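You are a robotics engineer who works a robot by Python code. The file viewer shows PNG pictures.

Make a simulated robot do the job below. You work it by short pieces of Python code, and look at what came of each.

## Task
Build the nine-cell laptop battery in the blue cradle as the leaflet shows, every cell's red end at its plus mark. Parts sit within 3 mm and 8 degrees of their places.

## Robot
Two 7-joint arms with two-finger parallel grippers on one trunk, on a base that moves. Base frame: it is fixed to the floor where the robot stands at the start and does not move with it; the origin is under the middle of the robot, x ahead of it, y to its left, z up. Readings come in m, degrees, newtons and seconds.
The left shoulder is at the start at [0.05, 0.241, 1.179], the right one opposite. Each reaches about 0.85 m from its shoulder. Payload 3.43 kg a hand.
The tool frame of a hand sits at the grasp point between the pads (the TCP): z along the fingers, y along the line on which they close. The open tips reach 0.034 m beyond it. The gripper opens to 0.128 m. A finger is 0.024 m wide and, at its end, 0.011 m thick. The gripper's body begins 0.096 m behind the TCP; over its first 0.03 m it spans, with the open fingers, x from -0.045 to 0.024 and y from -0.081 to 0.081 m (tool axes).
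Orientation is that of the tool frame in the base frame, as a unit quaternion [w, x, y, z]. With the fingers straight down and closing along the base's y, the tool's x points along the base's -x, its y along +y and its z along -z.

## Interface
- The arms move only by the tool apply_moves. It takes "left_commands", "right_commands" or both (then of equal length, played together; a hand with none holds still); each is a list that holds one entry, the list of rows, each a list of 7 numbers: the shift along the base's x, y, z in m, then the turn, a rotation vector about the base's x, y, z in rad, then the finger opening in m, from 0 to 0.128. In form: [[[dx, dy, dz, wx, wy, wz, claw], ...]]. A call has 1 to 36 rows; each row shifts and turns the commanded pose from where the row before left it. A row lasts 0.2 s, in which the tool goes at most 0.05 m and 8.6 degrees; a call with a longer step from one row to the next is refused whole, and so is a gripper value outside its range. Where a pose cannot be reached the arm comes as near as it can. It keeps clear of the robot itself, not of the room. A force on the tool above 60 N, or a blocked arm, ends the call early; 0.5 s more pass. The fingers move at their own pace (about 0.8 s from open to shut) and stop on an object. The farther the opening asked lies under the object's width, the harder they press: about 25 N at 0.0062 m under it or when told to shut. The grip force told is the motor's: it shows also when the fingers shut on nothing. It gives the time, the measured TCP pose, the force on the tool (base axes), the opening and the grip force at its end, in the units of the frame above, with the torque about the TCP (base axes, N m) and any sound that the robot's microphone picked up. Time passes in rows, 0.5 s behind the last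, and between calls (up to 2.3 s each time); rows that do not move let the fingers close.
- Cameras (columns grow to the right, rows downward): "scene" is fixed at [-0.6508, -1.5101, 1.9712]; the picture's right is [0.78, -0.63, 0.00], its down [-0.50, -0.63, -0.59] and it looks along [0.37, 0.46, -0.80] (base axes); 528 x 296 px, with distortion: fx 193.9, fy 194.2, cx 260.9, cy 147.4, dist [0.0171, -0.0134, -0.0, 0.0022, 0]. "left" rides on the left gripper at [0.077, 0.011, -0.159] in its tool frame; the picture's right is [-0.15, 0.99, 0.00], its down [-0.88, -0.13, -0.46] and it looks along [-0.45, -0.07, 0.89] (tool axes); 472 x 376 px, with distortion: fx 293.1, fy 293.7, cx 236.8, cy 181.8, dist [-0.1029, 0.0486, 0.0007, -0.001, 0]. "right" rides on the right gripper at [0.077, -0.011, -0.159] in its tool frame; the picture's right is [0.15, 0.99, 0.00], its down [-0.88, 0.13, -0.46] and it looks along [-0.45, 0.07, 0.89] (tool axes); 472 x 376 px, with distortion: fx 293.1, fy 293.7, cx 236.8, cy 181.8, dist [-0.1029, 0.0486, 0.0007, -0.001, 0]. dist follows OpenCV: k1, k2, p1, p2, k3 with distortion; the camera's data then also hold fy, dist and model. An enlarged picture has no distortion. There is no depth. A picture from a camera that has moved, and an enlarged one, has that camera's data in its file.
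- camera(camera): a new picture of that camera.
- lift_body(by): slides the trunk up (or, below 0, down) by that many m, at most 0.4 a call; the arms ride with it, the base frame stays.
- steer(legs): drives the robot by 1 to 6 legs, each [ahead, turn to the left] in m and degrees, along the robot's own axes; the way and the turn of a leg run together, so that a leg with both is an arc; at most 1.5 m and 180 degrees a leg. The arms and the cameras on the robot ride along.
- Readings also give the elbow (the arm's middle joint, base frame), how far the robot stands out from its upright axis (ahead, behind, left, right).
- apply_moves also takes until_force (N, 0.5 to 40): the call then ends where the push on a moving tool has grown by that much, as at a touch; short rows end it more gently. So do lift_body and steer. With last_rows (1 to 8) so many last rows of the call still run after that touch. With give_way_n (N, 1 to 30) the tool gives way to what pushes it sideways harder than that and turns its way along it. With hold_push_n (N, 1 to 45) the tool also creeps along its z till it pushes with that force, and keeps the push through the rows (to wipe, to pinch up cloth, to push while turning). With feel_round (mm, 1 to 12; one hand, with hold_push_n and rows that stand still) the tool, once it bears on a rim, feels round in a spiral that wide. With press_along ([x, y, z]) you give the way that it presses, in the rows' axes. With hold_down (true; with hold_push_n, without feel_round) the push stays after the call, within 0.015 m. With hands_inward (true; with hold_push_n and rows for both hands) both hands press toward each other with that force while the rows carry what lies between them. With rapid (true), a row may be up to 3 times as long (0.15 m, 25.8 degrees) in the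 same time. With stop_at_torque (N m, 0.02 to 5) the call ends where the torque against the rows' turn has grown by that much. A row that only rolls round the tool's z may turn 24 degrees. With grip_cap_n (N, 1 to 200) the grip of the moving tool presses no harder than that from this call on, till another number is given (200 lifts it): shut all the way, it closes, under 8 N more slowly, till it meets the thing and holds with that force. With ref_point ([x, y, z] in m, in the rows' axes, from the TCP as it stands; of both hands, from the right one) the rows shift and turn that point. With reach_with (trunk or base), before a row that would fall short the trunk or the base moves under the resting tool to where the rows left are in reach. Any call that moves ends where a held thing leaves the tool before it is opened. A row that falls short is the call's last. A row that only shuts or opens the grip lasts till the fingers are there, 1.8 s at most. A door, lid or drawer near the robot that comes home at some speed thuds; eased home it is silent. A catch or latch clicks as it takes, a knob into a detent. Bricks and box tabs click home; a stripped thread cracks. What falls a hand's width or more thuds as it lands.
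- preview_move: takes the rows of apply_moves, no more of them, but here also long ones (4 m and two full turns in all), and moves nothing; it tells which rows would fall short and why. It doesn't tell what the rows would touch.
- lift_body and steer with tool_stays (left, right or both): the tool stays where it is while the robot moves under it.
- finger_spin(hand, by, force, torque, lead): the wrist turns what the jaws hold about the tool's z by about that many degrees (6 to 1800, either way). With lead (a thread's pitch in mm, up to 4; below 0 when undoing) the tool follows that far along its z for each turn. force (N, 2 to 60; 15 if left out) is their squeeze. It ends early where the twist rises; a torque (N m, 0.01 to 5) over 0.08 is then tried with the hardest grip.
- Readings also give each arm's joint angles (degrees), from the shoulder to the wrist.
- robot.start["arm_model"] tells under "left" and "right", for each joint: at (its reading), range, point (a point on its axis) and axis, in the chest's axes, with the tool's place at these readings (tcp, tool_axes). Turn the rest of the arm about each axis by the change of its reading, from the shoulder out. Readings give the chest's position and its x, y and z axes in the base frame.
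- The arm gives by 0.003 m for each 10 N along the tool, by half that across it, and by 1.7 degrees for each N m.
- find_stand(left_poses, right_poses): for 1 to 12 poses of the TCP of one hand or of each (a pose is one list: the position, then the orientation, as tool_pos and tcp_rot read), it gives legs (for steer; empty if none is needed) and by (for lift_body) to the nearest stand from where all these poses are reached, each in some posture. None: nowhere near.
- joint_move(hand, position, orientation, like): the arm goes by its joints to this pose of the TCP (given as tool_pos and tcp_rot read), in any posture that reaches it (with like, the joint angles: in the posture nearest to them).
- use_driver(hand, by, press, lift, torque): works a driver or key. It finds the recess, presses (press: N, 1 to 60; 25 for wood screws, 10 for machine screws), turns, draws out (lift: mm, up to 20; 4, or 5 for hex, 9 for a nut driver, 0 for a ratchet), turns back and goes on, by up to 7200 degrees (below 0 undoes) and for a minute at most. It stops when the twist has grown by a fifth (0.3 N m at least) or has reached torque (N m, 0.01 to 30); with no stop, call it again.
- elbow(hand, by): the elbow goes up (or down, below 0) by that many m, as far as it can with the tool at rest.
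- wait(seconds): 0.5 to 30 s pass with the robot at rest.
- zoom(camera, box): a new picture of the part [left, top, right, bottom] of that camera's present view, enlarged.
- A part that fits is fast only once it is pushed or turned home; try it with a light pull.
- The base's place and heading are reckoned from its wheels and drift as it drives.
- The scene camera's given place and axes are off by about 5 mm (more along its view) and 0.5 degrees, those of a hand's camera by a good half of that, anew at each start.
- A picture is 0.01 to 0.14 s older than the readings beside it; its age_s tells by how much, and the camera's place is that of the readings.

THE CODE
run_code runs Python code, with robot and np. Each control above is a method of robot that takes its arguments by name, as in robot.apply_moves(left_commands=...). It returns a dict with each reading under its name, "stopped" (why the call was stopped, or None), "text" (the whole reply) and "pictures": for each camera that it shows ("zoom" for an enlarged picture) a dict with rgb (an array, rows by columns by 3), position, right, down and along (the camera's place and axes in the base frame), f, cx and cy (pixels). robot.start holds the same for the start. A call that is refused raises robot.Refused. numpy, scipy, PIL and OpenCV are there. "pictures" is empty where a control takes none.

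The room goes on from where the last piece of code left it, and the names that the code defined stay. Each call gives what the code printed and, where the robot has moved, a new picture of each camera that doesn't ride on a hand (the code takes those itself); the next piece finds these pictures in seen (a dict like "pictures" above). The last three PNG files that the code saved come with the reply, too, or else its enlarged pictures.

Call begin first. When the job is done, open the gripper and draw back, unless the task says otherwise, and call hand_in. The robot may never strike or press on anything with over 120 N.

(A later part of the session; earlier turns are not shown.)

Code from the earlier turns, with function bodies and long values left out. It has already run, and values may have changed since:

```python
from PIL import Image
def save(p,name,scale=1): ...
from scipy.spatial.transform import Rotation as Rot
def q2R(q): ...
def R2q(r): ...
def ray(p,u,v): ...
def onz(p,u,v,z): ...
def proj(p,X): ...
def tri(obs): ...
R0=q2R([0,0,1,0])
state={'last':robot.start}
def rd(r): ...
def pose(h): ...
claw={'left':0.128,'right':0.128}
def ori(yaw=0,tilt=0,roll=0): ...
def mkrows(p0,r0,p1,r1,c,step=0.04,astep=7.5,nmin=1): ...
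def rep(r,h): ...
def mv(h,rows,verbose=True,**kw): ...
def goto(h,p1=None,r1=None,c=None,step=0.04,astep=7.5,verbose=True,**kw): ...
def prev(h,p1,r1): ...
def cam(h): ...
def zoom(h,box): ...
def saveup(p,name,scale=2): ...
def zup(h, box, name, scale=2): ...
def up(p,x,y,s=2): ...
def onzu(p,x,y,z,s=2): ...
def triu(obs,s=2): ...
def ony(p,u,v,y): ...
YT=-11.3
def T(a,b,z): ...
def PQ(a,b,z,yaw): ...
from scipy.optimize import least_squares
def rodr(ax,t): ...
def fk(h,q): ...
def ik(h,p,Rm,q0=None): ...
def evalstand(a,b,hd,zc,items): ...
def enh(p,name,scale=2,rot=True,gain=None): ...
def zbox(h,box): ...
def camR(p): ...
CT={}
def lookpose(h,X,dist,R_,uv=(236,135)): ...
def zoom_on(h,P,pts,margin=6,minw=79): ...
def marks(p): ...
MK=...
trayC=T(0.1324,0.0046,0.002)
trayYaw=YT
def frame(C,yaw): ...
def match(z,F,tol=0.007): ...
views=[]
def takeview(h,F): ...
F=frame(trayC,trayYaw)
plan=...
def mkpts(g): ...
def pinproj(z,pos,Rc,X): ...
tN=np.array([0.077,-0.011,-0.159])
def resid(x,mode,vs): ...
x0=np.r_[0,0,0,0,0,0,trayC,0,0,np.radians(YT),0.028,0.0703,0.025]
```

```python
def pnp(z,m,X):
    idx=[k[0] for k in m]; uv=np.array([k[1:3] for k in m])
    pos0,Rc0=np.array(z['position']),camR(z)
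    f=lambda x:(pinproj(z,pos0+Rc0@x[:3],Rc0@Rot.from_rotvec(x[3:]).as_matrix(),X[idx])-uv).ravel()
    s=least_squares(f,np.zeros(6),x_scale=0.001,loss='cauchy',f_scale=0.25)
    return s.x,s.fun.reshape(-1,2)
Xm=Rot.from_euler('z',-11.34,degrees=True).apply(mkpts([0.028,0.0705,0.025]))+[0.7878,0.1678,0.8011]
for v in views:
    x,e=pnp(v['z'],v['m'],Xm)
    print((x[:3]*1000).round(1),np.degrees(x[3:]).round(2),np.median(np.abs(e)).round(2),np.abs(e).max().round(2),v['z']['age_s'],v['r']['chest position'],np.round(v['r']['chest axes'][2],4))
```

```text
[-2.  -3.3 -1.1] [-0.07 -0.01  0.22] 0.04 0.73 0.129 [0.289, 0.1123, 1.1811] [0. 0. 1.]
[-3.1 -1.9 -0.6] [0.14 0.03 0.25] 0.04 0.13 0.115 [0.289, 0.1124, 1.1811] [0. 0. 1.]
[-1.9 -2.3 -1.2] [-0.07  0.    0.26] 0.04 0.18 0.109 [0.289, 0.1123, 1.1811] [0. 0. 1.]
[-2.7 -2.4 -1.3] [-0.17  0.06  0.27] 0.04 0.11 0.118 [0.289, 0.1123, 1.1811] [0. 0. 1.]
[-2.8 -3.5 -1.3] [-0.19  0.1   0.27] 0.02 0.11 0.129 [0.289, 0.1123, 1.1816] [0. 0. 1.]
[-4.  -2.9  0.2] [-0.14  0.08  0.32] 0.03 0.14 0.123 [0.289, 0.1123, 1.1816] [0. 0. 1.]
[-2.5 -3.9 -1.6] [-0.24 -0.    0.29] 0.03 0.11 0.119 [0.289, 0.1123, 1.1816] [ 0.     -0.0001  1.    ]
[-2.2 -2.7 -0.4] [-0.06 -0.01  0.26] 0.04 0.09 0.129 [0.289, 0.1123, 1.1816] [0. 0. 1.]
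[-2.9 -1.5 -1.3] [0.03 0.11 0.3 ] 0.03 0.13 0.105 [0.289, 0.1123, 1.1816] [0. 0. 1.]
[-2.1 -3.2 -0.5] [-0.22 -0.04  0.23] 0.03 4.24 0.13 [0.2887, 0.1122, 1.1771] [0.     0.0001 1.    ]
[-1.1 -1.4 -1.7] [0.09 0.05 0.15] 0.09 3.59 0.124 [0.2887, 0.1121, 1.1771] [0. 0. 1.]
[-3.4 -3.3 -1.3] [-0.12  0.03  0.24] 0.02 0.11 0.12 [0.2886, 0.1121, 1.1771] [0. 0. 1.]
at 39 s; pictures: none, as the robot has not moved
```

```python
# free layout bundle (per-view poses free), scale fixed by row pitch 28 mm
def good(v,X):
    x,e=pnp(v['z'],v['m'],X)
    return [m for m,ee in zip(v['m'],e) if np.abs(ee).max()<0.3],x
G=[good(v,Xm) for v in views]
def rb(x):
    X=Rot.from_euler('z',-11.34,degrees=True).apply(mkpts([0.028,x[0],x[1]]))+[0.7878,0.1678,0.8011]
    out=[]
    for i,(v,(m,_)) in enumerate(zip(views,G)):
        z=v['z'];y=x[2+6*i:8+6*i]; pos0,Rc0=np.array(z['position']),camR(z)
        out.append((pinproj(z,pos0+Rc0@y[:3],Rc0@Rot.from_rotvec(y[3:]).as_matrix(),X[[k[0] for k in m]])-np.array([k[1:3] for k in m])).ravel())
    return np.concatenate(out)
s=least_squares(rb,np.r_[0.0705,0.025,np.concatenate([g[1] for g in G])],x_scale=0.001)
print('layout',s.x[:2]*1000,np.std(s.fun))
LAY=[0.028,s.x[0],s.x[1]]
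XM=mkpts(LAY)
def cam_in_tray(z,m,C,yaw):
    Rz=Rot.from_euler('z',yaw,degrees=True); X=Rz.apply(XM)+C
    x,e=pnp(z,m,X)
    m=[k for k,ee in zip(m,e) if np.abs(ee).max()<0.3]
    x,e=pnp(z,m,X)
    pos=np.array(z['position'])+camR(z)@x[:3]; Rc=camR(z)@Rot.from_rotvec(x[3:]).as_matrix()
    return Rz.inv().apply(pos-C),Rz.inv().as_matrix()@Rc,len(m),e.std()
for v in views: v['ct']=cam_in_tray(v['z'],v['m'],np.array([0.7878,0.1678,0.8011]),-11.34)
def mount(h):
    s=1 if h=='left' else -1
    t=np.array([0.077,0.011*s,-0.159]); 
    return t
def he(x,vs,show=False):
    t=x[:3];Rm=CT['right'][1]@Rot.from_rotvec(x[3:6]).as_matrix()  # true camera in tool
    Rn=CT['right'][1]@Rot.from_rotvec(x[13:16]).as_matrix(); tn=x[16:19]
    C=x[6:9];Rt=Rot.from_rotvec(x[9:12]).as_matrix();sc=x[12]
    out=[]
    for v in vs:
        pc=C+Rt@v['ct'][0]*sc; Rc=Rt@v['ct'][1]
        Rtool=Rc@Rm.T; ptool=pc-Rtool@t
        p0,r0=v['pose']
        Rt2=camR(v['z'])@Rn.T; p2=np.array(v['z']['position'])-Rtool@tn
        e=np.r_[(p0-ptool)/0.0006,Rot.from_matrix(r0.as_matrix()@Rtool.T).as_rotvec(degrees=True)/0.1,(p2-ptool)/0.0006,Rot.from_matrix(Rt2@Rtool.T).as_rotvec(degrees=True)/0.1]
        if show: print((e*np.tile([.6,.6,.6,.1,.1,.1],2)).round(2))
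        out.append(e)
    out.append((tn-tN)/0.0004); out.append((t-tN)/0.004)
    return np.concatenate(out)
x0=np.r_[tN,0,0,0,0.7878,0.1678,0.8011,0,0,np.radians(-11.34),1,0,0,0,tN]
s=least_squares(lambda x:he(x,views),x0,x_scale=0.001)
he(s.x,views,True)
sd=np.sqrt(np.diag(np.linalg.inv(s.jac.T@s.jac)))
print('t',s.x[:3]*1000,sd[:3]*1000,'R',np.degrees(s.x[3:6]),'C',s.x[6:9],sd[6:9]*1000,np.degrees(s.x[9:12]),'scale',s.x[12],sd[12],np.degrees(s.x[13:16]),s.x[16:]*1000)
HE=s.x.copy()
```

```text
layout [70.4807 24.9815] 0.05105231652125465
[ 1.69  0.78 -0.53 -0.08  0.05 -0.01  0.82 -0.27  0.25  0.05  0.02 -0.03]
[-0.37 -0.17 -0.32  0.01 -0.1  -0.02 -0.61  0.47  0.16  0.03 -0.21 -0.01]
[-0.86 -0.41  0.34 -0.07 -0.01  0.19  0.21 -0.59 -0.32  0.05  0.01  0.01]
[ 0.79  0.08 -1.07  0.04  0.06 -0.04 -0.05  0.21 -0.46  0.02  0.08  0.  ]
[-0.13  0.98  0.56  0.15  0.12 -0.04  0.56 -0.52  0.07  0.04  0.12 -0.02]
[ 0.18 -0.33 -0.06 -0.05  0.04  0.01  1.01  0.24  1.24  0.03  0.03  0.04]
[ 0.02 -0.86  0.38  0.   -0.07 -0.14 -0.25 -1.07  0.04  0.13  0.01  0.05]
[ 0.43 -0.39 -0.3  -0.01 -0.07  0.12 -0.77  0.91  0.53 -0.1  -0.05  0.02]
[-0.85  0.06 -0.19 -0.17 -0.04 -0.02 -0.2   1.17 -0.53 -0.14  0.02  0.02]
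[-0.37  0.35  0.65 -0.01 -0.06 -0.09 -0.14  0.11  0.75  0.08  0.1   0.01]
[-1.28 -0.34 -0.07  0.03 -0.08  0.01 -0.64 -0.94 -1.17 -0.02 -0.15 -0.11]
[-0.09 -0.48  0.09  0.01  0.06  0.03  0.91  1.02 -0.04 -0.01  0.06 -0.01]
t [  78.9566  -14.535  -158.8058] [0.5262 0.2557 1.5508] R [-0.0815  0.0025 -0.0173] C [0.7879 0.1675 0.8018] [0.2015 0.1985 0.728 ] [  0.0173   0.0151 -11.1124] scale 0.9982758640645749 0.0048069249791276615 [ 0.0068 -0.1207 -0.0643] [  76.8956  -11.2036 -159.061 ]
at 39 s; pictures: none, as the robot has not moved
```

```python
CAL={'right':dict(t=HE[:3].copy(),R=CT['right'][1]@Rot.from_rotvec(HE[3:6]).as_matrix(),tn=np.array([0.077,-0.011,-0.159]),Rn=CT['right'][1]@Rot.from_rotvec(HE[13:16]).as_matrix())}
def toolcam(h,p):
    "the picture's camera placed in the tool frame"
    q={k:v for k,v in p.items()}; c=CAL[h]
    q['position']=c['t']; q['right'],q['down'],q['along']=c['R'].T
    return q
def setcam(p,pos,Rc):
    q={k:v for k,v in p.items()}; q['position']=np.array(pos); q['right'],q['down'],q['along']=np.array(Rc).T
    return q
from PIL import ImageDraw
def overlay(p,name,lines=(),pts=(),scale=2,gain=None,rot=True,labels=None):
    a=np.asarray(p['rgb']).astype(np.float32)
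    if gain:
        if gain is True: gain=(np.percentile(a,0.3),np.percentile(a,90)*1.25)
        a=np.clip((a-gain[0])/(gain[1]-gain[0]),0,1)**0.85*255
    H,W=a.shape[:2]
    im=Image.fromarray(a.astype(np.uint8))
    if rot: im=im.rotate(180)
    im=im.resize((W*scale,H*scale),Image.BICUBIC); d=ImageDraw.Draw(im)
    def tp(X):
        uv=proj(p,X)
        if rot: uv=np.array([W-1,H-1])-uv
        return (uv+0.5)*scale-0.5
    for ln in lines:
        col=(255,255,0)
        if isinstance(ln,tuple): ln,col=ln
        d.line([tuple(x) for x in tp(ln)],fill=col,width=1)
    for i,X in enumerate(pts):
        x,y=tp(X)[0]; 
        for dx,dy in ((1,0),(-1,0),(0,1),(0,-1)): d.line([(x+3*dx,y+3*dy),(x+9*dx,y+9*dy)],fill=(255,0,255))
        if labels: d.text((x+6,y+6),str(labels[i]),fill=(255,0,255))
    im.save(name)
r=goto('right',T(0.0,0.0,0.12),ori(YT,0))
fz={}
for w in (0.03,0.0):
    r=mv('right',[[0,0,0,0,0,0,w]]*6)
    z=zoom('right',[168,95,308,207]); fz[w]=(z,r['right_gripper_width'])
    hw=r['right_gripper_width']/2
    overlay(toolcam('right',z),'f%d.png'%(w*1000),lines=[[(0.012,s*hw,-0.02),(0.012,s*hw,0.034),(-0.012,s*hw,0.034)] for s in (1,-1)]+[[(0.012,s*hw,0.034),(0.012,s*(hw+0.011),0.034)] for s in (1,-1)],pts=[(0,0,0)])
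```

```text
right t 40.6 pos [0.6592 0.1942 0.9215] rel [-11.4  -0.3  -0.2] F [0.2, -0.8, 0.1] M [-0.01, 0.03, -0.02] w 0.1284 g 0.0 stop None
    ["right joints allow a turn about the tool's z of: [240.0, -100.0]"]
right t 42.7 pos [0.6592 0.1942 0.9215] rel [-11.4  -0.1  -0.2] F [-0.9, 0.5, 0.5] M [-0.02, -0.01, 0.01] w 0.0299 g 0.0 stop None
    ["right joints allow a turn about the tool's z of: [240.0, -100.0]"]
right t 44.5 pos [0.6592 0.1942 0.9215] rel [-11.4  -0.1  -0.2] F [0.6, 0.1, 0.7] M [-0.01, 0.0, -0.02] w 0.0 g 19.8 stop None
    ["right joints allow a turn about the tool's z of: [240.0, -100.0]"]
at 45 s; pictures: scene, f30.png, f0.png
```

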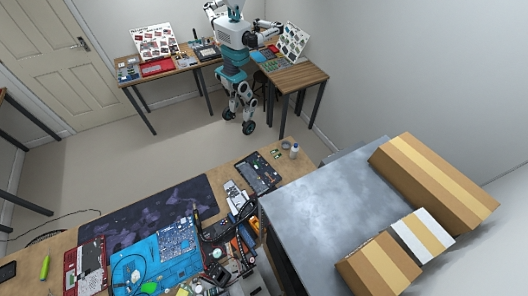

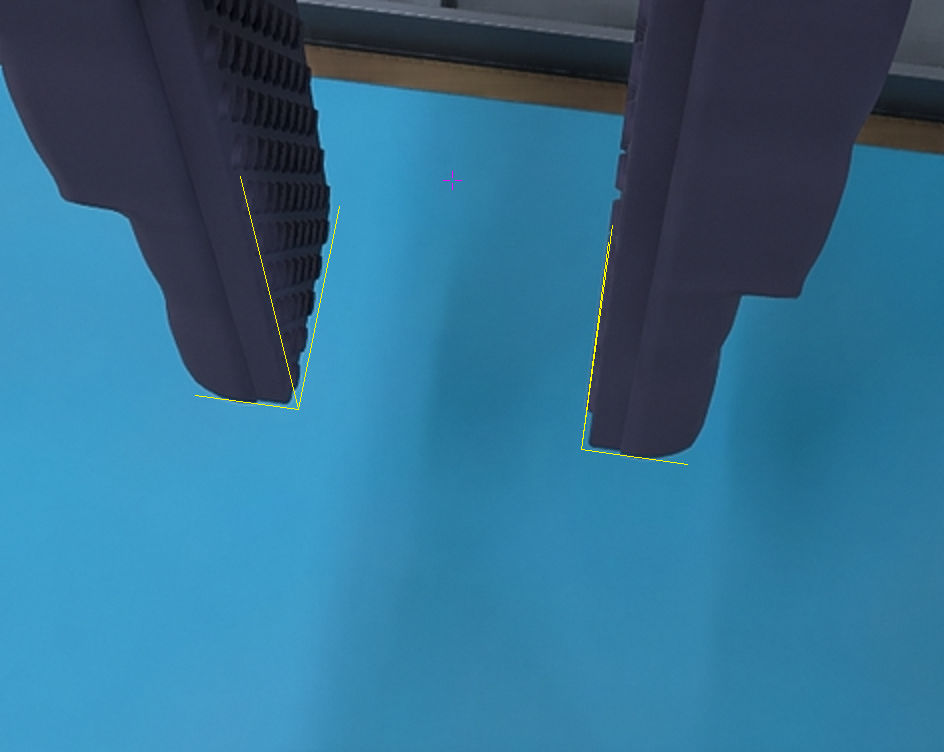

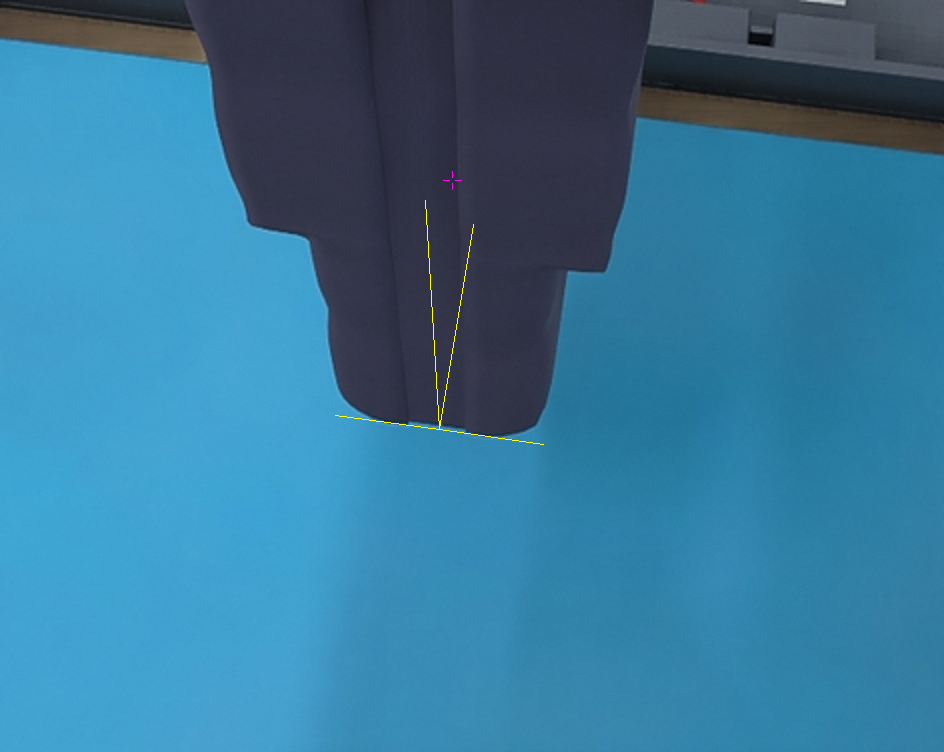

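```python
CAL['right']['t'][1]=-0.0148
TR=dict(C=np.array([0.7879,0.1675,0.8018]),yaw=-11.11)
def truecam(h,p):
    c=CAL[h]; Rtool=camR(p)@c['Rn'].T; ptool=np.array(p['position'])-Rtool@c['tn']
    return setcam(p,ptool+Rtool@c['t'],Rtool@c['R'])
def trayF(): return frame(TR['C'],TR['yaw'])
def locate(h,verbose=True,cols=(-0.102,0.102)):
    "camera pose in the tray frame from the marks"
    F=trayF(); P=truecam(h,cam(h))
    z=truecam(h,zoom_on(h,P,[F(a,b) for a in (-0.035,0.035) for b in cols]))
    m=match(z,F,0.005)
    pos,Rc,n,e=cam_in_tray(z,m,TR['C'],TR['yaw'])
    if verbose: print('marks',n,round(e,3))
    return setcam(P,pos,Rc)
def zin(h,Pt,pts,margin=6,minw=79):
    "zoom round points given in the frame in which Pt's camera is placed"
    z=zoom_on(h,Pt,pts,margin,minw); return setcam(z,Pt['position'],camR(Pt))
r=mv('right',[[0,0,0,0,0,0,0.128]]*4)
S={}
R_=ori(YT,10); goto('right',lookpose('right',trayF()(0.01,0),0.33,R_,(236,150)),R_)
Pt=locate('right'); S['A']=Pt
S['A_L']=zin('right',Pt,[(-0.055,0.115,0.015),(0.07,0.115,0.015),(0.07,0.02,0),(-0.055,0.02,0)],2)
S['A_R']=zin('right',Pt,[(-0.055,-0.115,0.015),(0.07,-0.115,0.015),(0.07,-0.02,0),(-0.055,-0.02,0)],2)
enh(S['A_L'],'a.png'); enh(S['A_R'],'b.png')
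```

```text
right t 46.5 pos [0.6592 0.1942 0.9215] rel [-11.4  -0.1  -0.2] F [-0.1, 0.1, -0.6] M [0.0, 0.0, 0.03] w 0.1279 g 0.0 stop None
    ["right joints allow a turn about the tool's z of: [240.0, -100.0]"]
right t 47.4 pos [0.7333 0.1697 0.9414] rel [-11.   -9.8   0.1] F [-0.9, 0.0, 0.3] M [-0.03, -0.02, 0.0] w 0.1279 g 0.1 stop None
    ["right joints allow a turn about the tool's z of: [250.0, -90.0]"]
marks 16 0.054
at 47 s; pictures: scene, a.png, b.png
```

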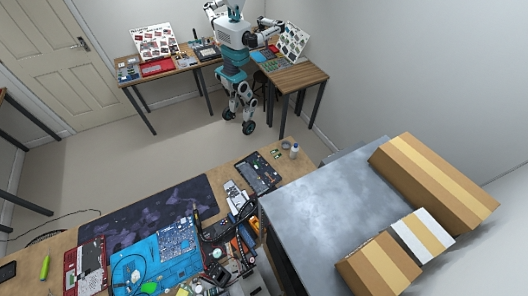

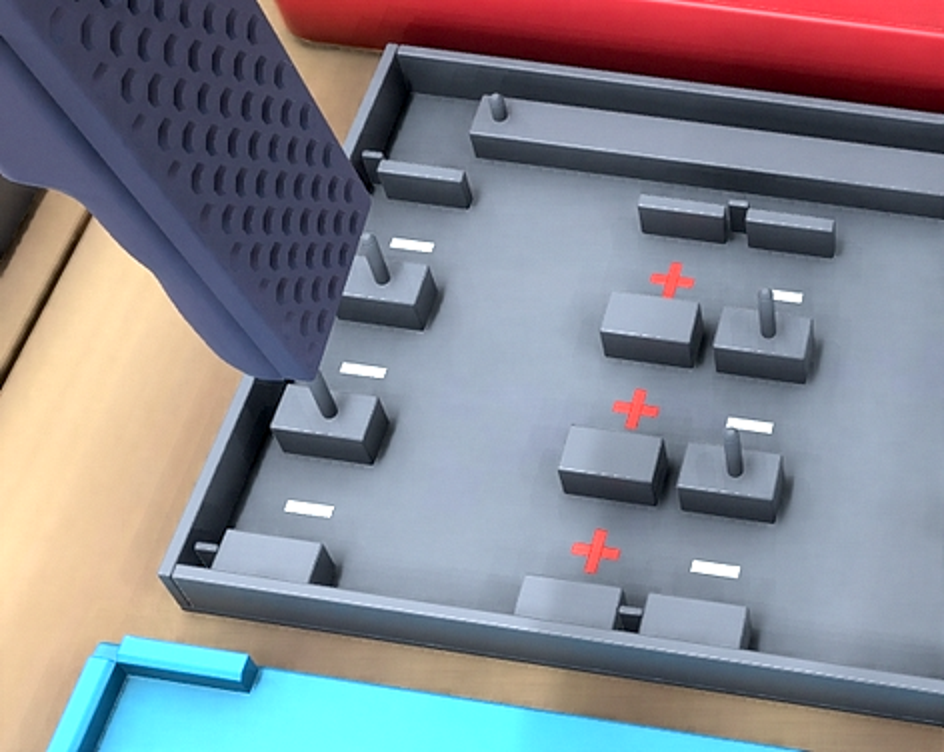

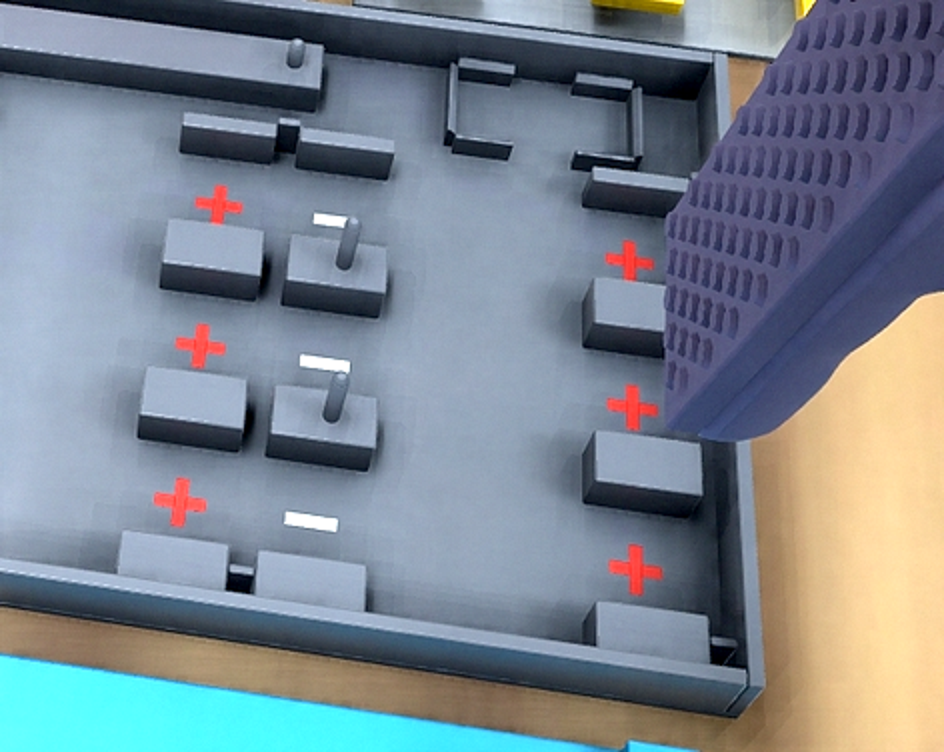

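```python
R_=ori(YT,-24); goto('right',lookpose('right',trayF()(0.01,0),0.34,R_,(236,100)),R_)
Pt=locate('right'); S['B']=Pt
print(S['A']['position'],S['B']['position'])
S['B_L']=zin('right',Pt,[(-0.055,0.115,0.015),(0.07,0.115,0.015),(0.07,0.02,0),(-0.055,0.02,0)],2)
S['B_R']=zin('right',Pt,[(-0.055,-0.115,0.015),(0.07,-0.115,0.015),(0.07,-0.02,0),(-0.055,-0.02,0)],2)
enh(S['B_L'],'a.png'); enh(S['B_R'],'b.png')
```

```text
right t 49.0 pos [0.8534 0.1567 0.9516] rel [-11.1  18.4   0.3] F [0.1, -0.7, -0.5] M [0.0, 0.0, 0.02] w 0.1279 g 0.0 stop None
    ['right hand out of reach, approached as far as the arm can: row 5 (row 5: the arm is stretched; short by 0.024 m and 5.0 degrees)', "right joints allow a turn about the tool's z of: [310.0, -40.0]"]
marks 18 0.035
[-0.1578 -0.0235  0.2821] [ 0.0421 -0.0135  0.3258]
at 49 s; pictures: scene, a.png, b.png
```

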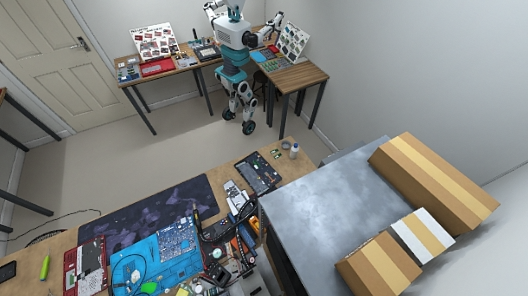

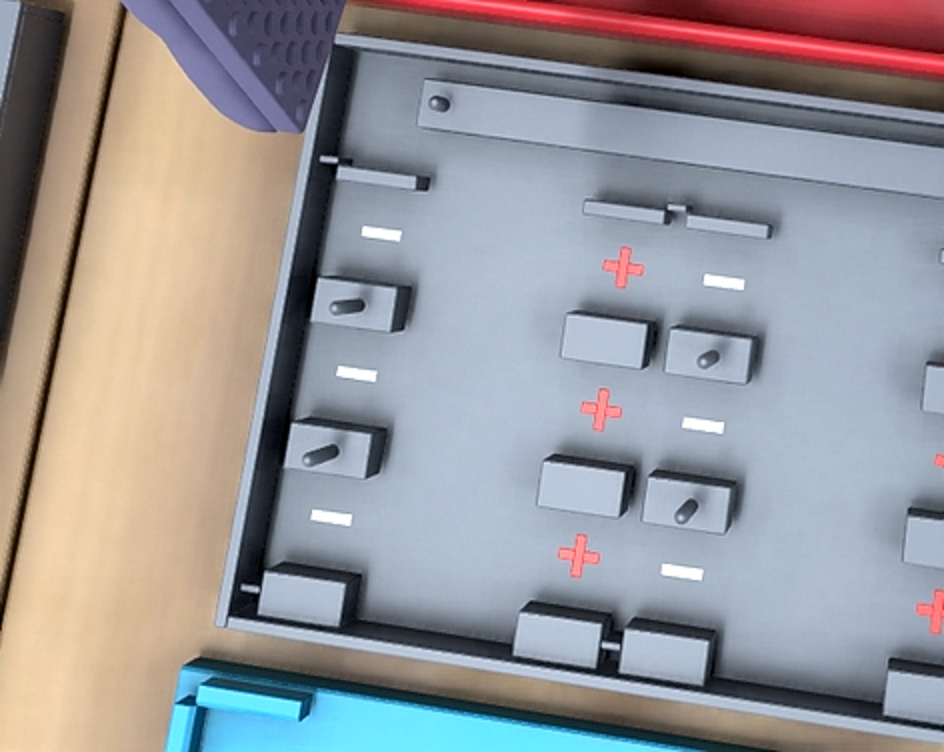

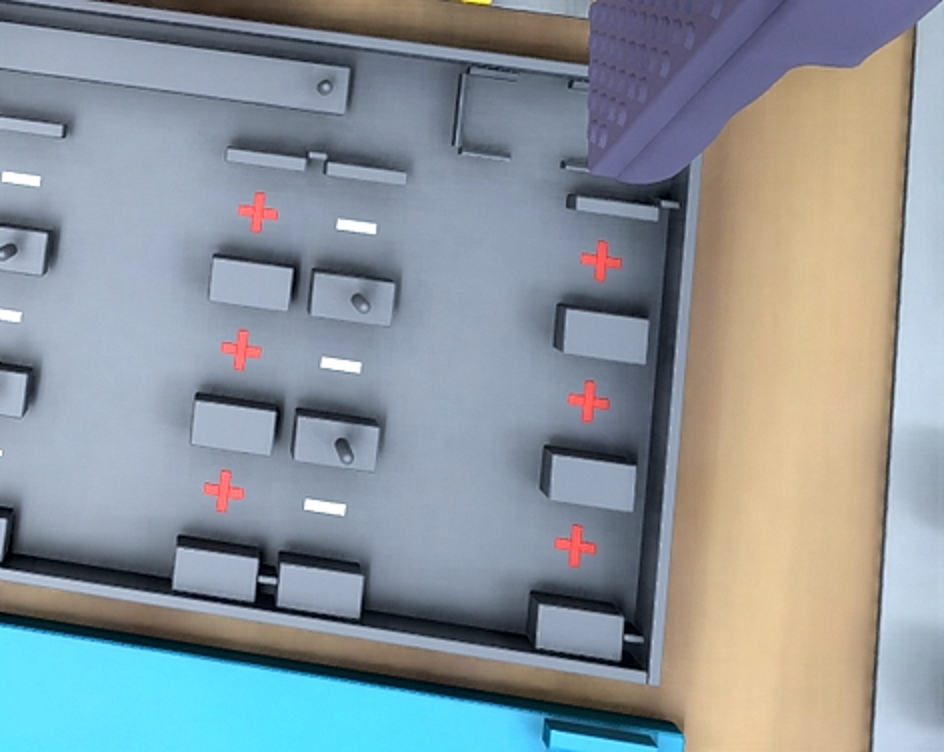

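```python
def tr2(n,k1,p1,k2,p2):
    X,e=triu([(S[k1],*p1),(S[k2],*p2)]); print(n,(X*1000).round(1),e[0]*1000); return X
for n,a,b in [('wall NL top outer',(160,575),(216,625)),('wall FL top outer',(387,43),(329,33)),
 ('blk FL',(610,292),(567,311)),('blk NL',(601,328),(561,359)),('blk NR',(692,339),(643,369)),
 ('blk2 NL',(714,341),(664,372)),('blk2 NR',(808,351),(749,383)),
 ('blk3 FL',(571,424),(544,459)),('blk3 NL',(559,463),(538,507)),('blk3 NR',(657,474),(621,518)),('blk4 NL',(678,477),(642,522)),('blk4 NR',(779,488),(727,533)),
 ('pin top',(765,293),(705,361)),('pin top',(731,432),(682,516)),
 ('pcb pin',(496,97),(435,104)),('ledge NL',(470,132),(418,127)),('ledge FL',(481,96),(424,79)),
 ('far rib NL',(639,205),(583,213)),('far rib NR',(724,214),(664,223)),('far rib2 NL',(746,217),(685,226)),('far rib2 NR',(835,226),(767,237)),('stop',(738,204),(677,208)),('stop n',(630,610),(610,648)),
 ('near blk FL',(528,575),(520,609)),('near blk FR',(624,586),(604,619)),('near blk2 FL',(646,591),(626,623)),('stop L n',(206,547),(250,589)),('stop L f',(372,155),(329,160)),
 ('cradle FL rib top',(123,636),(200,683)),('cradle FL rib top2',(250,653),(303,697)),]:
    tr2(n,'A_L',a,'B_L',b)
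for n,a,b in [('wall NR top outer',(765,686),(660,685)),('pcb pin',(297,43),(325,88)),('ledge NR',(320,85),(345,114)),('ledge FR',(323,45),(351,67)),
 ('pin top',(353,221),(363,306)),('pin top',(340,377),(346,456)),('blk NR',(703,484),(632,512)),('blk NL',(594,473),(549,501)),('near blk FR',(709,614),(623,611)),('stop n',(724,643),(633,638)),
 ('sock NL',(455,137),(461,154)),('sock NL2',(512,146),(510,160)),('sock FL',(459,58),(470,67)),('sock NR2',(575,153),(564,163)),('rib NL',(591,178),(574,208))]:
    tr2(n,'A_R',a,'B_R',b)
```

```text
wall NL top outer [-48.1 110.2  11.2] 0.1
wall FL top outer [ 65.9 109.6  12.3] 0.6
blk FL [18.6 53.9  7.8] 0.2
blk NL [ 9.6 53.1  9.8] 0.1
blk NR [10.  36.9  9.8] 0.0
blk2 NL [10.  32.8 10.1] 0.1
blk2 NR [10.3 16.2 10.5] 0.0
blk3 FL [-9.5 53.5  8.7] 0.1
blk3 NL [-18.1  52.9  10.5] 0.2
blk3 NR [-17.7  36.5  10.9] 0.1
blk4 NL [-17.8  32.7  11.1] 0.1
blk4 NR [-17.3  16.   11.5] 0.2
pin top [14.2 24.  21.1] 0.1
pin top [-13.7  24.   21.4] 0.1
pcb pin [54.7 84.7 14. ] 0.0
ledge NL [50.  89.3  8.2] 0.1
ledge FL [59.6 90.1  7.5] 0.2
far rib NL [37.7 53.3  9. ] 0.1
far rib NR [38.  37.2  9.4] 0.0
far rib2 NL [38.  33.   9.4] 0.0
far rib2 NR [38.1 16.5 10.1] 0.2
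stop [41.2 35.2  8.6] 0.0
stop n [-41.5  35.3   9.5] 0.0
near blk FL [-37.5  53.5   7.9] 0.2
near blk FR [-36.9  37.5   8. ] 0.1
near blk2 FL [-37.1  33.6   7.7] 0.3
stop L n [-41.4 105.8   8.9] 0.0
stop L f [ 41.1 105.7   8.8] 0.1
cradle FL rib top [-58.9 111.4  11.2] 0.2
cradle FL rib top2 [-58.4  91.3  11. ] 0.0
wall NR top outer [ -48.1 -110.5   11.7] 0.0
pcb pin [ 54.7 -34.9  13.9] 0.0
ledge NR [ 50.3 -39.9   8.6] 0.0
ledge FR [ 59.9 -39.9   7.8] 0.1
pin top [ 14.2 -46.3  21.7] 0.0
pin top [-13.8 -46.3  21.2] 0.0
blk NR [ -17.8 -102.9   11.5] 0.1
blk NL [-18.2 -86.9  10.8] 0.2
near blk FR [ -36.9 -103.8    7.9] 0.2
stop n [ -41.3 -105.8    8.7] 0.1
sock NL [ 45.5 -64.4   5.1] 0.0
sock NL2 [ 45.6 -74.4   4.4] 0.0
sock FL [ 63.4 -64.5   4.8] 0.0
sock NR2 [ 46.5 -85.5   3.6] 0.0
rib NL [ 37.9 -87.1   8.9] 0.0
at 49 s; pictures: none, as the robot has not moved
```

```python
R_=ori(YT,-8); goto('right',T(0.075,0.0,0.15),R_)
Pt=locate('right'); S['C']=Pt
cs={'FL':(-0.066,0.104),'FR':(-0.066,-0.112),'NL':(-0.18,0.104),'NR':(-0.18,-0.112)}
def mosaic(ps,name,scale=1,gain=None,rot=True,cols=2):
    ims=[]
    for p in ps:
        a=np.asarray(p['rgb'])
        ims.append(a[::-1,::-1] if rot else a)
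    while len(ims)%cols: ims.append(np.zeros_like(ims[0]))
    M=np.vstack([np.hstack(ims[i:i+cols]) for i in range(0,len(ims),cols)])
    im=Image.fromarray(M.astype(np.uint8)); im.resize((int(im.width*scale),int(im.height*scale)),Image.BICUBIC).save(name)
for k,(a,b) in cs.items(): S['C_'+k]=zin('right',Pt,[(a,b,0.005)],2)
mosaic([S['C_'+k] for k in cs],'a.png'); saveup(Pt,'c.png')
R_=ori(YT,18); goto('right',T(-0.07,0.0,0.15),R_)
Pt=locate('right'); S['D']=Pt
for k,(a,b) in cs.items(): S['D_'+k]=zin('right',Pt,[(a,b,0.005)],2)
mosaic([S['D_'+k] for k in cs],'b.png')
```

```text
right t 50.6 pos [0.7317 0.1744 0.951 ] rel [-11.6   7.8   0.1] F [-1.2, -0.1, -0.3] M [-0.01, 0.0, 0.0] w 0.1279 g 0.0 stop None
    ["right joints allow a turn about the tool's z of: [290.0, -80.0]"]
marks 17 0.048
right t 52.0 pos [0.5928 0.2044 0.9494] rel [-11.2 -17.9  -0.2] F [-0.7, -0.2, -0.7] M [0.0, 0.03, -0.03] w 0.1279 g 0.1 stop None
    ["right joints allow a turn about the tool's z of: [220.0, -120.0]"]
marks 3 0.0
at 52 s; pictures: scene, a.png, c.png, b.png
```

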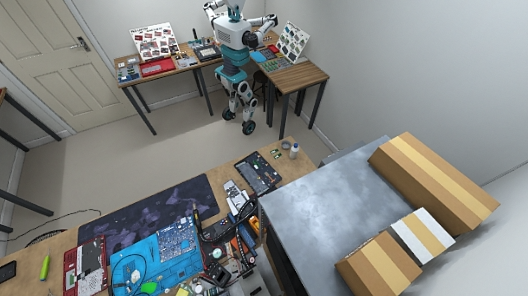

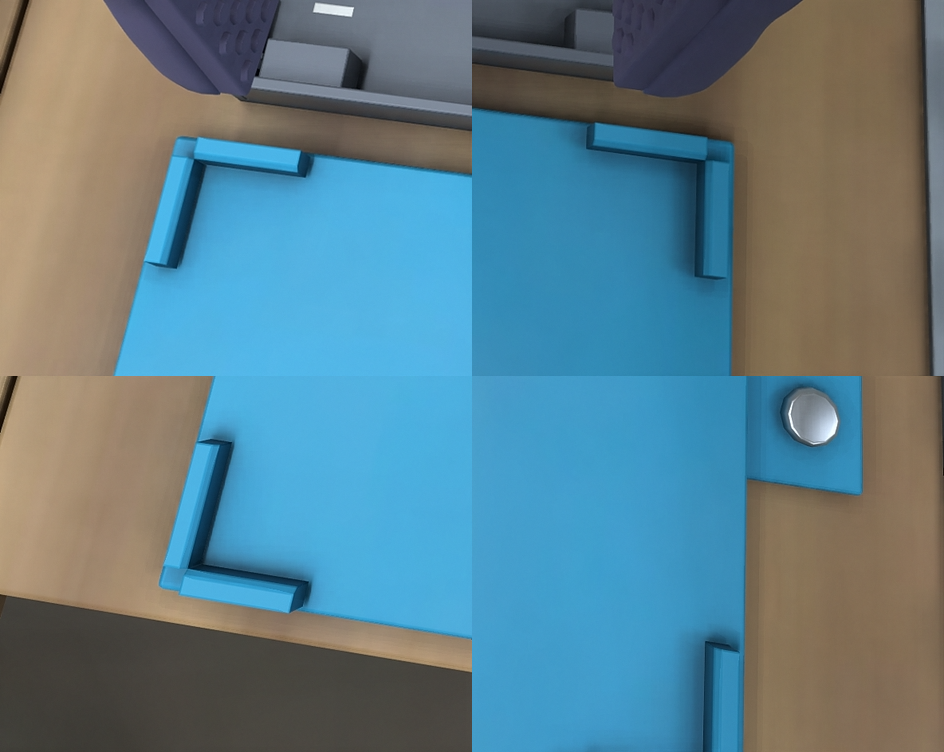

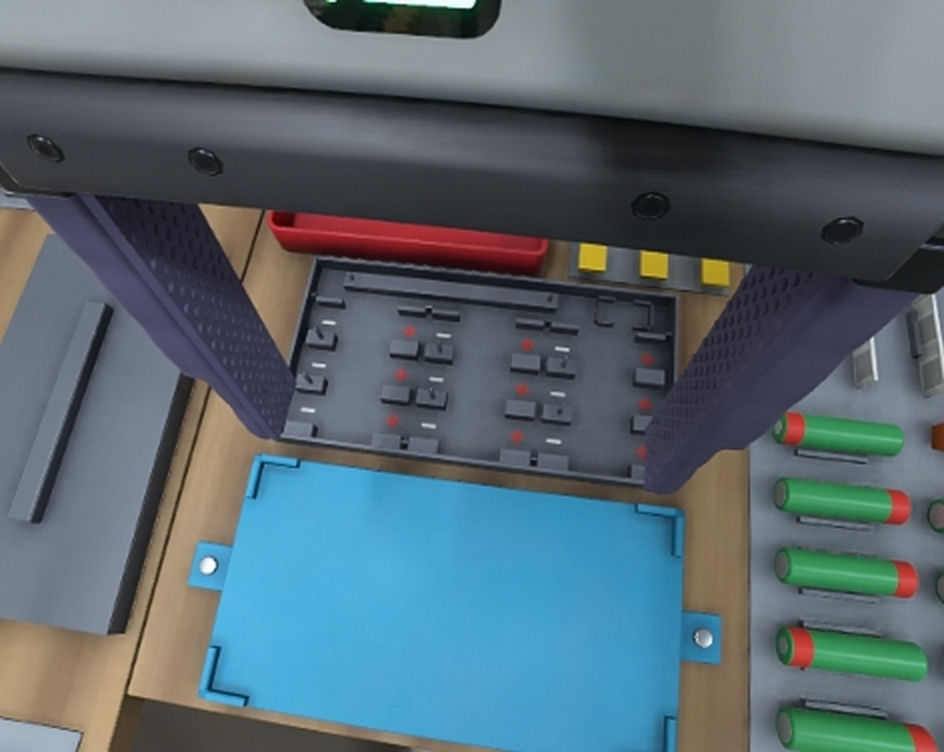

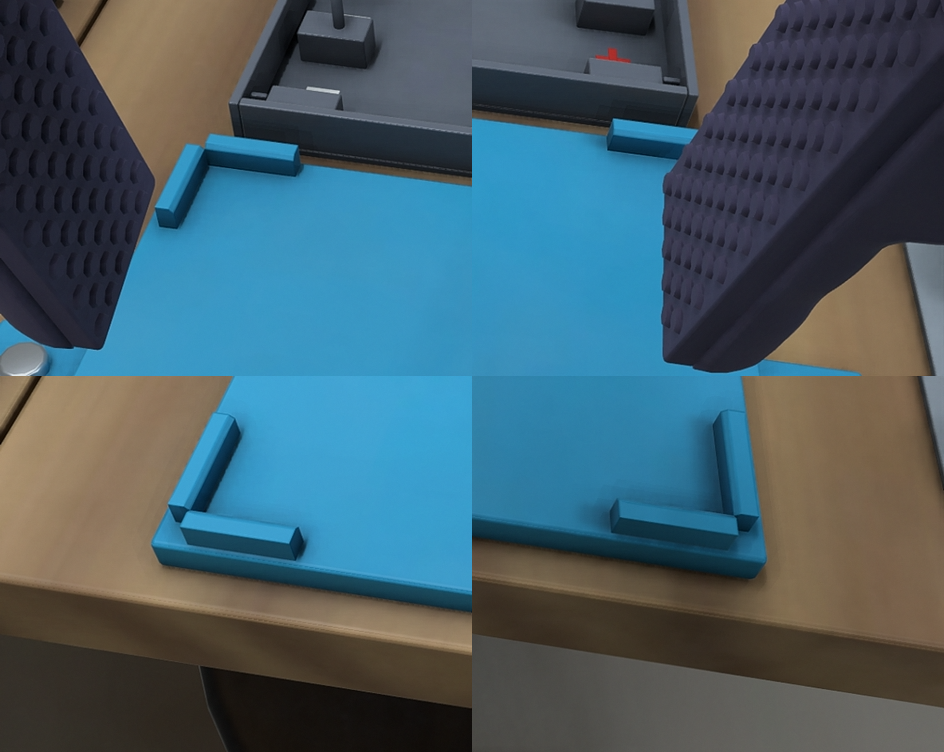

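```python
X,e=triu([(S['A_L'],249,692),(S['B_L'],299,720)]); print(X*1000,e)
o,d=ray(S['C_FL'],*up(S['C_FL'],305,176,1)); print(tri([(S['C_FL'],*up(S['C_FL'],305,176,1)),(S['A_L'],*up(S['A_L'],249,692,2))]))
for zc in (0.004,0.005,0.006):
  print(zc)
  for k,x,y in [('FL',203,167),('FL',305,176),('FL',177,268),('FR',225,162),('FR',116,147),('FR',223,278),('NL',232,66),('NL',310,206),('NL',205,190),('NR',233,267)]:
    print(' ',k,(onzu(S['C_'+k],x,y,zc,1)*1000).round(1)[:2],end='')
  print()
```

```text
[-63.3949  91.3974   7.8662] [0.0008, 0.0008]
(array([-0.0627,  0.0913,  0.0059]), [0.0, 0.0])
0.004
  FL [-63.3 111.8]  FL [-62.4  91.9]  FL [-82.6 111.8]  FR [ -62.5 -111.6]  FR [-62.4 -91.8]  FR [ -83.1 -111.7]  NL [-159.2  111.8]  NL [-179.4   91.4]  NL [-179.5  110.9]  NR [-159.6 -111.5]
0.005
  FL [-63.4 111.4]  FL [-62.6  91.6]  FL [-82.7 111.4]  FR [ -62.6 -111.3]  FR [-62.5 -91.6]  FR [ -83.2 -111.4]  NL [-159.1  111.4]  NL [-179.2   91.1]  NL [-179.3  110.5]  NR [-159.5 -111.2]
0.006
  FL [-63.6 111. ]  FL [-62.7  91.2]  FL [-82.8 111. ]  FR [ -62.8 -111. ]  FR [-62.7 -91.4]  FR [ -83.3 -111.1]  NL [-158.9  110.9]  NL [-179.    90.7]  NL [-179.1  110. ]  NR [-159.3 -110.9]
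at 52 s; pictures: none, as the robot has not moved
```

```python
def toolin(h,Pt):
    c=CAL[h]; Rt=camR(Pt)@c['R'].T
    return np.array(Pt['position'])-Rt@c['t'],Rot.from_matrix(Rt)
TIP=0.034
def tipof(p,R_): return p+R_.apply([0,0,TIP])
def rel(h,dp,w=(0,0,0),c=None,step=0.02,hold=0,verbose=False,**kw):
    dp=np.array(dp,float); w=np.array(w,float)
    n=max(1,int(np.ceil(np.linalg.norm(dp)/step)),int(np.ceil(np.degrees(np.linalg.norm(w))/7.5)))
    c=claw[h] if c is None else c
    return mv(h,[list(dp/n)+list(w/n)+[c]]*n+[[0]*6+[c]]*hold,verbose,**kw)
def RzT(): return Rot.from_euler('z',TR['yaw'],degrees=True)
def servo(h,tip,R_,n=3,tol=0.00015,cols=(-0.102,0.102),loc=None):
    "tip and R_ in the tray frame"
    tgt=np.array(tip)-R_.apply([0,0,TIP])
    for i in range(n+1):
        Pt=loc() if loc else locate(h,False,cols); p,Rr=toolin(h,Pt)
        w=(R_*Rr.inv()).as_rotvec(); e=np.array(tip)-tipof(p,Rr)
        print(' tip err mm',(e*1000).round(2),'rot',np.degrees(w).round(2))
        if i==n or (np.abs(e).max()<tol and np.degrees(np.abs(w).max())<0.12): break
        rel(h,RzT().apply(tgt-p),RzT().apply(w),hold=1)
    return Pt
F=trayF()
r=goto('right',F(0.012,0,0.034+0.05),ori(TR['yaw']),c=0.116)
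Pt=servo('right',(0.012,0,0.035),ori(0),4)
saveup(Pt,'a.png')
```

```text
right t 53.7 pos [0.7995 0.1678 0.8844] rel [-11.    0.6  -0.2] F [-0.1, 0.2, -0.2] M [-0.03, -0.01, -0.02] w 0.1157 g 0.0 stop None
    ["right joints allow a turn about the tool's z of: [270.0, -70.0]"]
 tip err mm [  0.85  -2.76 -14.72] rot [ 0.2  -0.63  0.05]
 tip err mm [ 0.66 -0.08 -2.01] rot [-0.    0.16 -0.03]
 tip err mm [-0.89 -0.31  0.87] rot [-0.09  0.27 -0.01]
 tip err mm [0.28 0.38 0.82] rot [-0.1   0.25 -0.03]
 tip err mm [ 0.17 -0.71 -0.55] rot [ 0.09 -0.33  0.01]
at 56 s; pictures: scene, a.png
```

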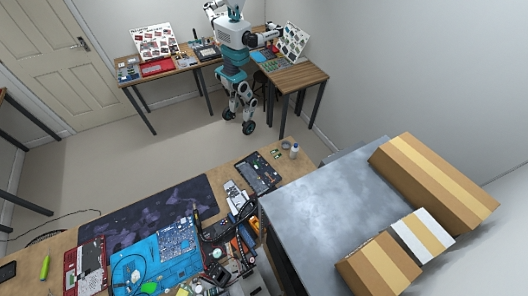

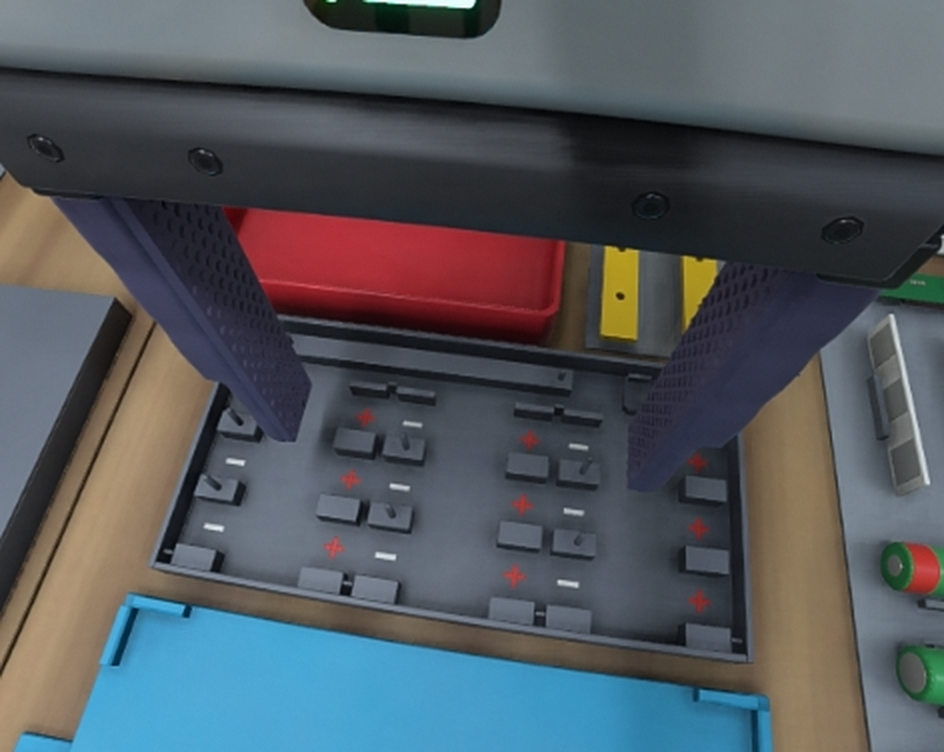

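```python
def meas(h='right'):
    Pt=locate(h,False); p,Rr=toolin(h,Pt); 
    return np.r_[tipof(p,Rr)*1000,(Rr*R0.inv()).as_rotvec(degrees=True)]
def show(tag): 
    m=meas(); r=state['last']; print(tag,m.round(2),r['right_joint angles'],r['chest position'],r['time']); return m
show('now'); show('again')
for i in range(3):
    rel('right',[0,0,0],hold=1); show('zero')
rd(robot.wait(seconds=2)); show('wait')
for d in [(0.5,0,0)]*4+[(-0.5,0,0)]*4+[(0,0.5,0)]*4+[(0,-0.5,0)]*4:
    rel('right',RzT().apply(np.array(d)/1000),hold=1); show(str(d))
```

```text
now [11.83  0.71 35.56 -0.09  0.32 -0.02] [87.5, 10.1, -99.7, 72.0, -89.0, 79.7, -98.3] [0.2896, 0.1132, 1.1777] 56.1
again [11.82  0.71 35.56 -0.08  0.32 -0.01] [87.5, 10.1, -99.7, 72.0, -89.0, 79.7, -98.3] [0.2896, 0.1132, 1.1777] 56.1
zero [12.02  0.28 35.1  -0.03  0.18 -0.03] [87.4, 10.1, -99.7, 72.0, -89.1, 79.7, -98.3] [0.2897, 0.1132, 1.1777] 56.6
zero [12.12  0.28 35.1  -0.06  0.2  -0.04] [87.4, 10.1, -99.7, 72.0, -89.1, 79.7, -98.3] [0.2897, 0.1132, 1.1777] 57.1
zero [12.16  0.28 35.13 -0.08  0.21 -0.04] [87.4, 10.1, -99.7, 72.0, -89.1, 79.7, -98.3] [0.2897, 0.1132, 1.1777] 57.6
wait [12.11  0.32 35.1  -0.07  0.19 -0.04] [87.4, 10.1, -99.7, 72.0, -89.1, 79.7, -98.3] [0.2897, 0.1132, 1.1777] 59.6
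(0.5, 0, 0) [12.25  0.16 35.27 -0.1   0.18 -0.02] [87.5, 10.2, -99.6, 72.0, -89.0, 79.8, -98.4] [0.2897, 0.1132, 1.1777] 60.1
(0.5, 0, 0) [13.01 -0.23 36.2  -0.03  0.2  -0.04] [87.5, 10.2, -99.6, 71.9, -89.0, 79.8, -98.4] [0.2897, 0.1132, 1.1777] 60.6
(0.5, 0, 0) [13.38  0.77 35.22 -0.07  0.17 -0.02] [87.4, 10.0, -99.7, 71.5, -89.0, 79.7, -98.6] [0.2897, 0.1133, 1.1777] 61.1
(0.5, 0, 0) [13.65  0.65 35.07 -0.09  0.19 -0.01] [87.4, 10.0, -99.7, 71.5, -89.0, 79.7, -98.7] [0.2897, 0.1132, 1.1777] 61.6
(-0.5, 0, 0) [14.3   0.22 35.07 -0.07  0.24 -0.04] [87.4, 10.1, -99.7, 71.5, -89.0, 79.7, -98.7] [0.2897, 0.1132, 1.1777] 62.1
(-0.5, 0, 0) [13.97  0.29 35.05 -0.06  0.18 -0.07] [87.4, 10.0, -99.7, 71.6, -89.0, 79.7, -98.5] [0.2897, 0.1132, 1.1777] 62.6
(-0.5, 0, 0) [13.32  0.7  35.05 -0.09  0.18 -0.05] [87.4, 10.0, -99.7, 71.6, -89.0, 79.7, -98.5] [0.2897, 0.1132, 1.1777] 63.1
(-0.5, 0, 0) [12.91 -0.13 34.99 -0.06  0.15 -0.06] [87.4, 10.1, -99.7, 71.8, -89.1, 79.7, -98.4] [0.2897, 0.1132, 1.1777] 63.7
(0, 0.5, 0) [12.75  0.33 34.97 -0.08  0.19 -0.04] [87.4, 10.1, -99.7, 71.8, -89.1, 79.7, -98.4] [0.2897, 0.1132, 1.1777] 64.2
(0, 0.5, 0) [12.16  1.82 35.1  -0.07  0.14 -0.02] [87.4, 9.8, -99.7, 71.6, -89.0, 79.7, -98.4] [0.2897, 0.1133, 1.1777] 64.7
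(0, 0.5, 0) [12.17  1.76 35.02 -0.07  0.16 -0.03] [87.4, 9.8, -99.7, 71.6, -89.1, 79.7, -98.4] [0.2897, 0.1132, 1.1777] 65.2
(0, 0.5, 0) [12.65  1.91 35.4  -0.08  0.2  -0.06] [87.5, 9.7, -99.6, 71.3, -89.0, 79.8, -98.5] [0.2897, 0.1132, 1.1777] 65.7
(0, -0.5, 0) [12.25  1.73 35.05 -0.06  0.16 -0.02] [87.4, 9.9, -99.7, 71.6, -89.1, 79.7, -98.4] [0.2897, 0.1132, 1.1777] 66.2
(0, -0.5, 0) [12.25  1.67 34.9  -0.09  0.23 -0.04] [87.4, 9.9, -99.7, 71.6, -89.1, 79.7, -98.4] [0.2897, 0.1132, 1.1777] 66.7
(0, -0.5, 0) [12.81  0.07 35.87 -0.07  0.13 -0.07] [87.5, 10.2, -99.6, 71.9, -89.0, 79.8, -98.4] [0.2897, 0.1131, 1.1777] 67.2
(0, -0.5, 0) [12.7   0.2  36.03 -0.07  0.16 -0.05] [87.5, 10.1, -99.6, 71.9, -89.0, 79.8, -98.4] [0.2897, 0.1132, 1.1777] 67.7
at 68 s; pictures: scene, 225_zoom.png, 228_zoom.png, 231_zoom.png
```

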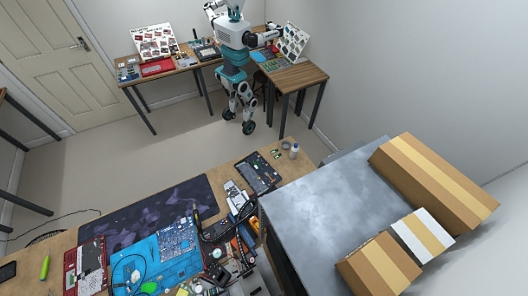

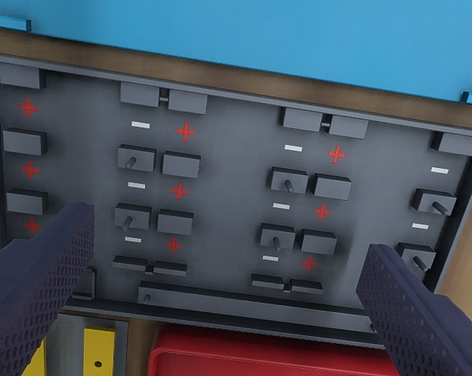

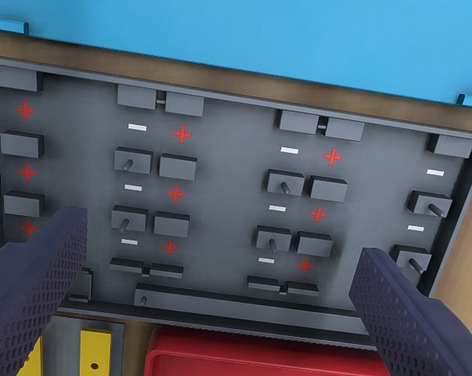

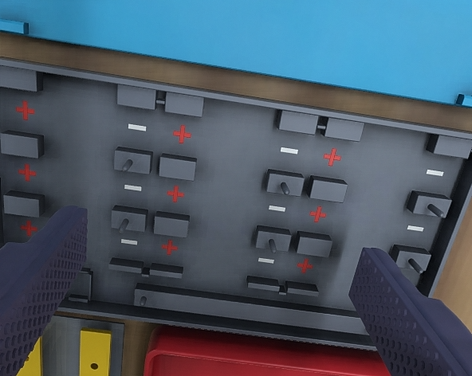

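```python
rel('right',[0,0,-0.028],step=0.008,hold=2,verbose=True); show('low')
r=rel('right',[0,0,-0.011],step=0.0005,until_force=2.5,verbose=True); show('touch')
r=rd(robot.wait(seconds=0.5)); rep(r,'right'); show('after')
saveup(cam('right'),'a.png')
```

```text
right t 69.0 pos [0.8003 0.1644 0.8427] rel [-11.1   0.2  -0.1] F [-0.2, 0.5, 0.6] M [0.0, 0.01, 0.04] w 0.1157 g 0.0 stop None
    ["right joints allow a turn about the tool's z of: [270.0, -70.0]"]
low [12.8   0.02  7.43 -0.07  0.13 -0.06] [84.8, 9.5, -100.9, 70.3, -90.7, 77.3, -98.9] [0.2896, 0.1132, 1.1777] 69.0
right t 73.2 pos [0.8    0.1636 0.8366] rel [-11.1   0.2  -0. ] F [-0.5, 0.9, 0.1] M [0.02, -0.01, -0.01] w 0.1157 g 0.1 stop stopped in row 19 (right hand): the force on the tool changed by as much as was asked; the commanded pose now lies on the row's line, as far along as the tool got
    ["right joints allow a turn about the tool's z of: [270.0, -70.0]", "stopped in row 19 (right hand): the force on the tool changed by as much as was asked; the commanded pose now lies on the row's line, as far along as the tool got"]
touch [12.6   0.02  0.49  0.02  0.14 -0.03] [84.1, 9.3, -101.2, 69.9, -91.2, 76.6, -99.0] [0.2896, 0.1132, 1.1777] 73.2
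right t 73.8 pos [0.8    0.1636 0.8366] rel [-11.1   0.2  -0. ] F [0.6, 0.1, -0.1] M [0.05, 0.01, -0.01] w 0.1157 g 0.2 stop None
after [12.62  0.04  0.49  0.01  0.17 -0.02] [84.1, 9.3, -101.2, 69.9, -91.2, 76.6, -99.0] [0.2896, 0.1132, 1.1777] 73.8
at 74 s; pictures: scene, a.png
```

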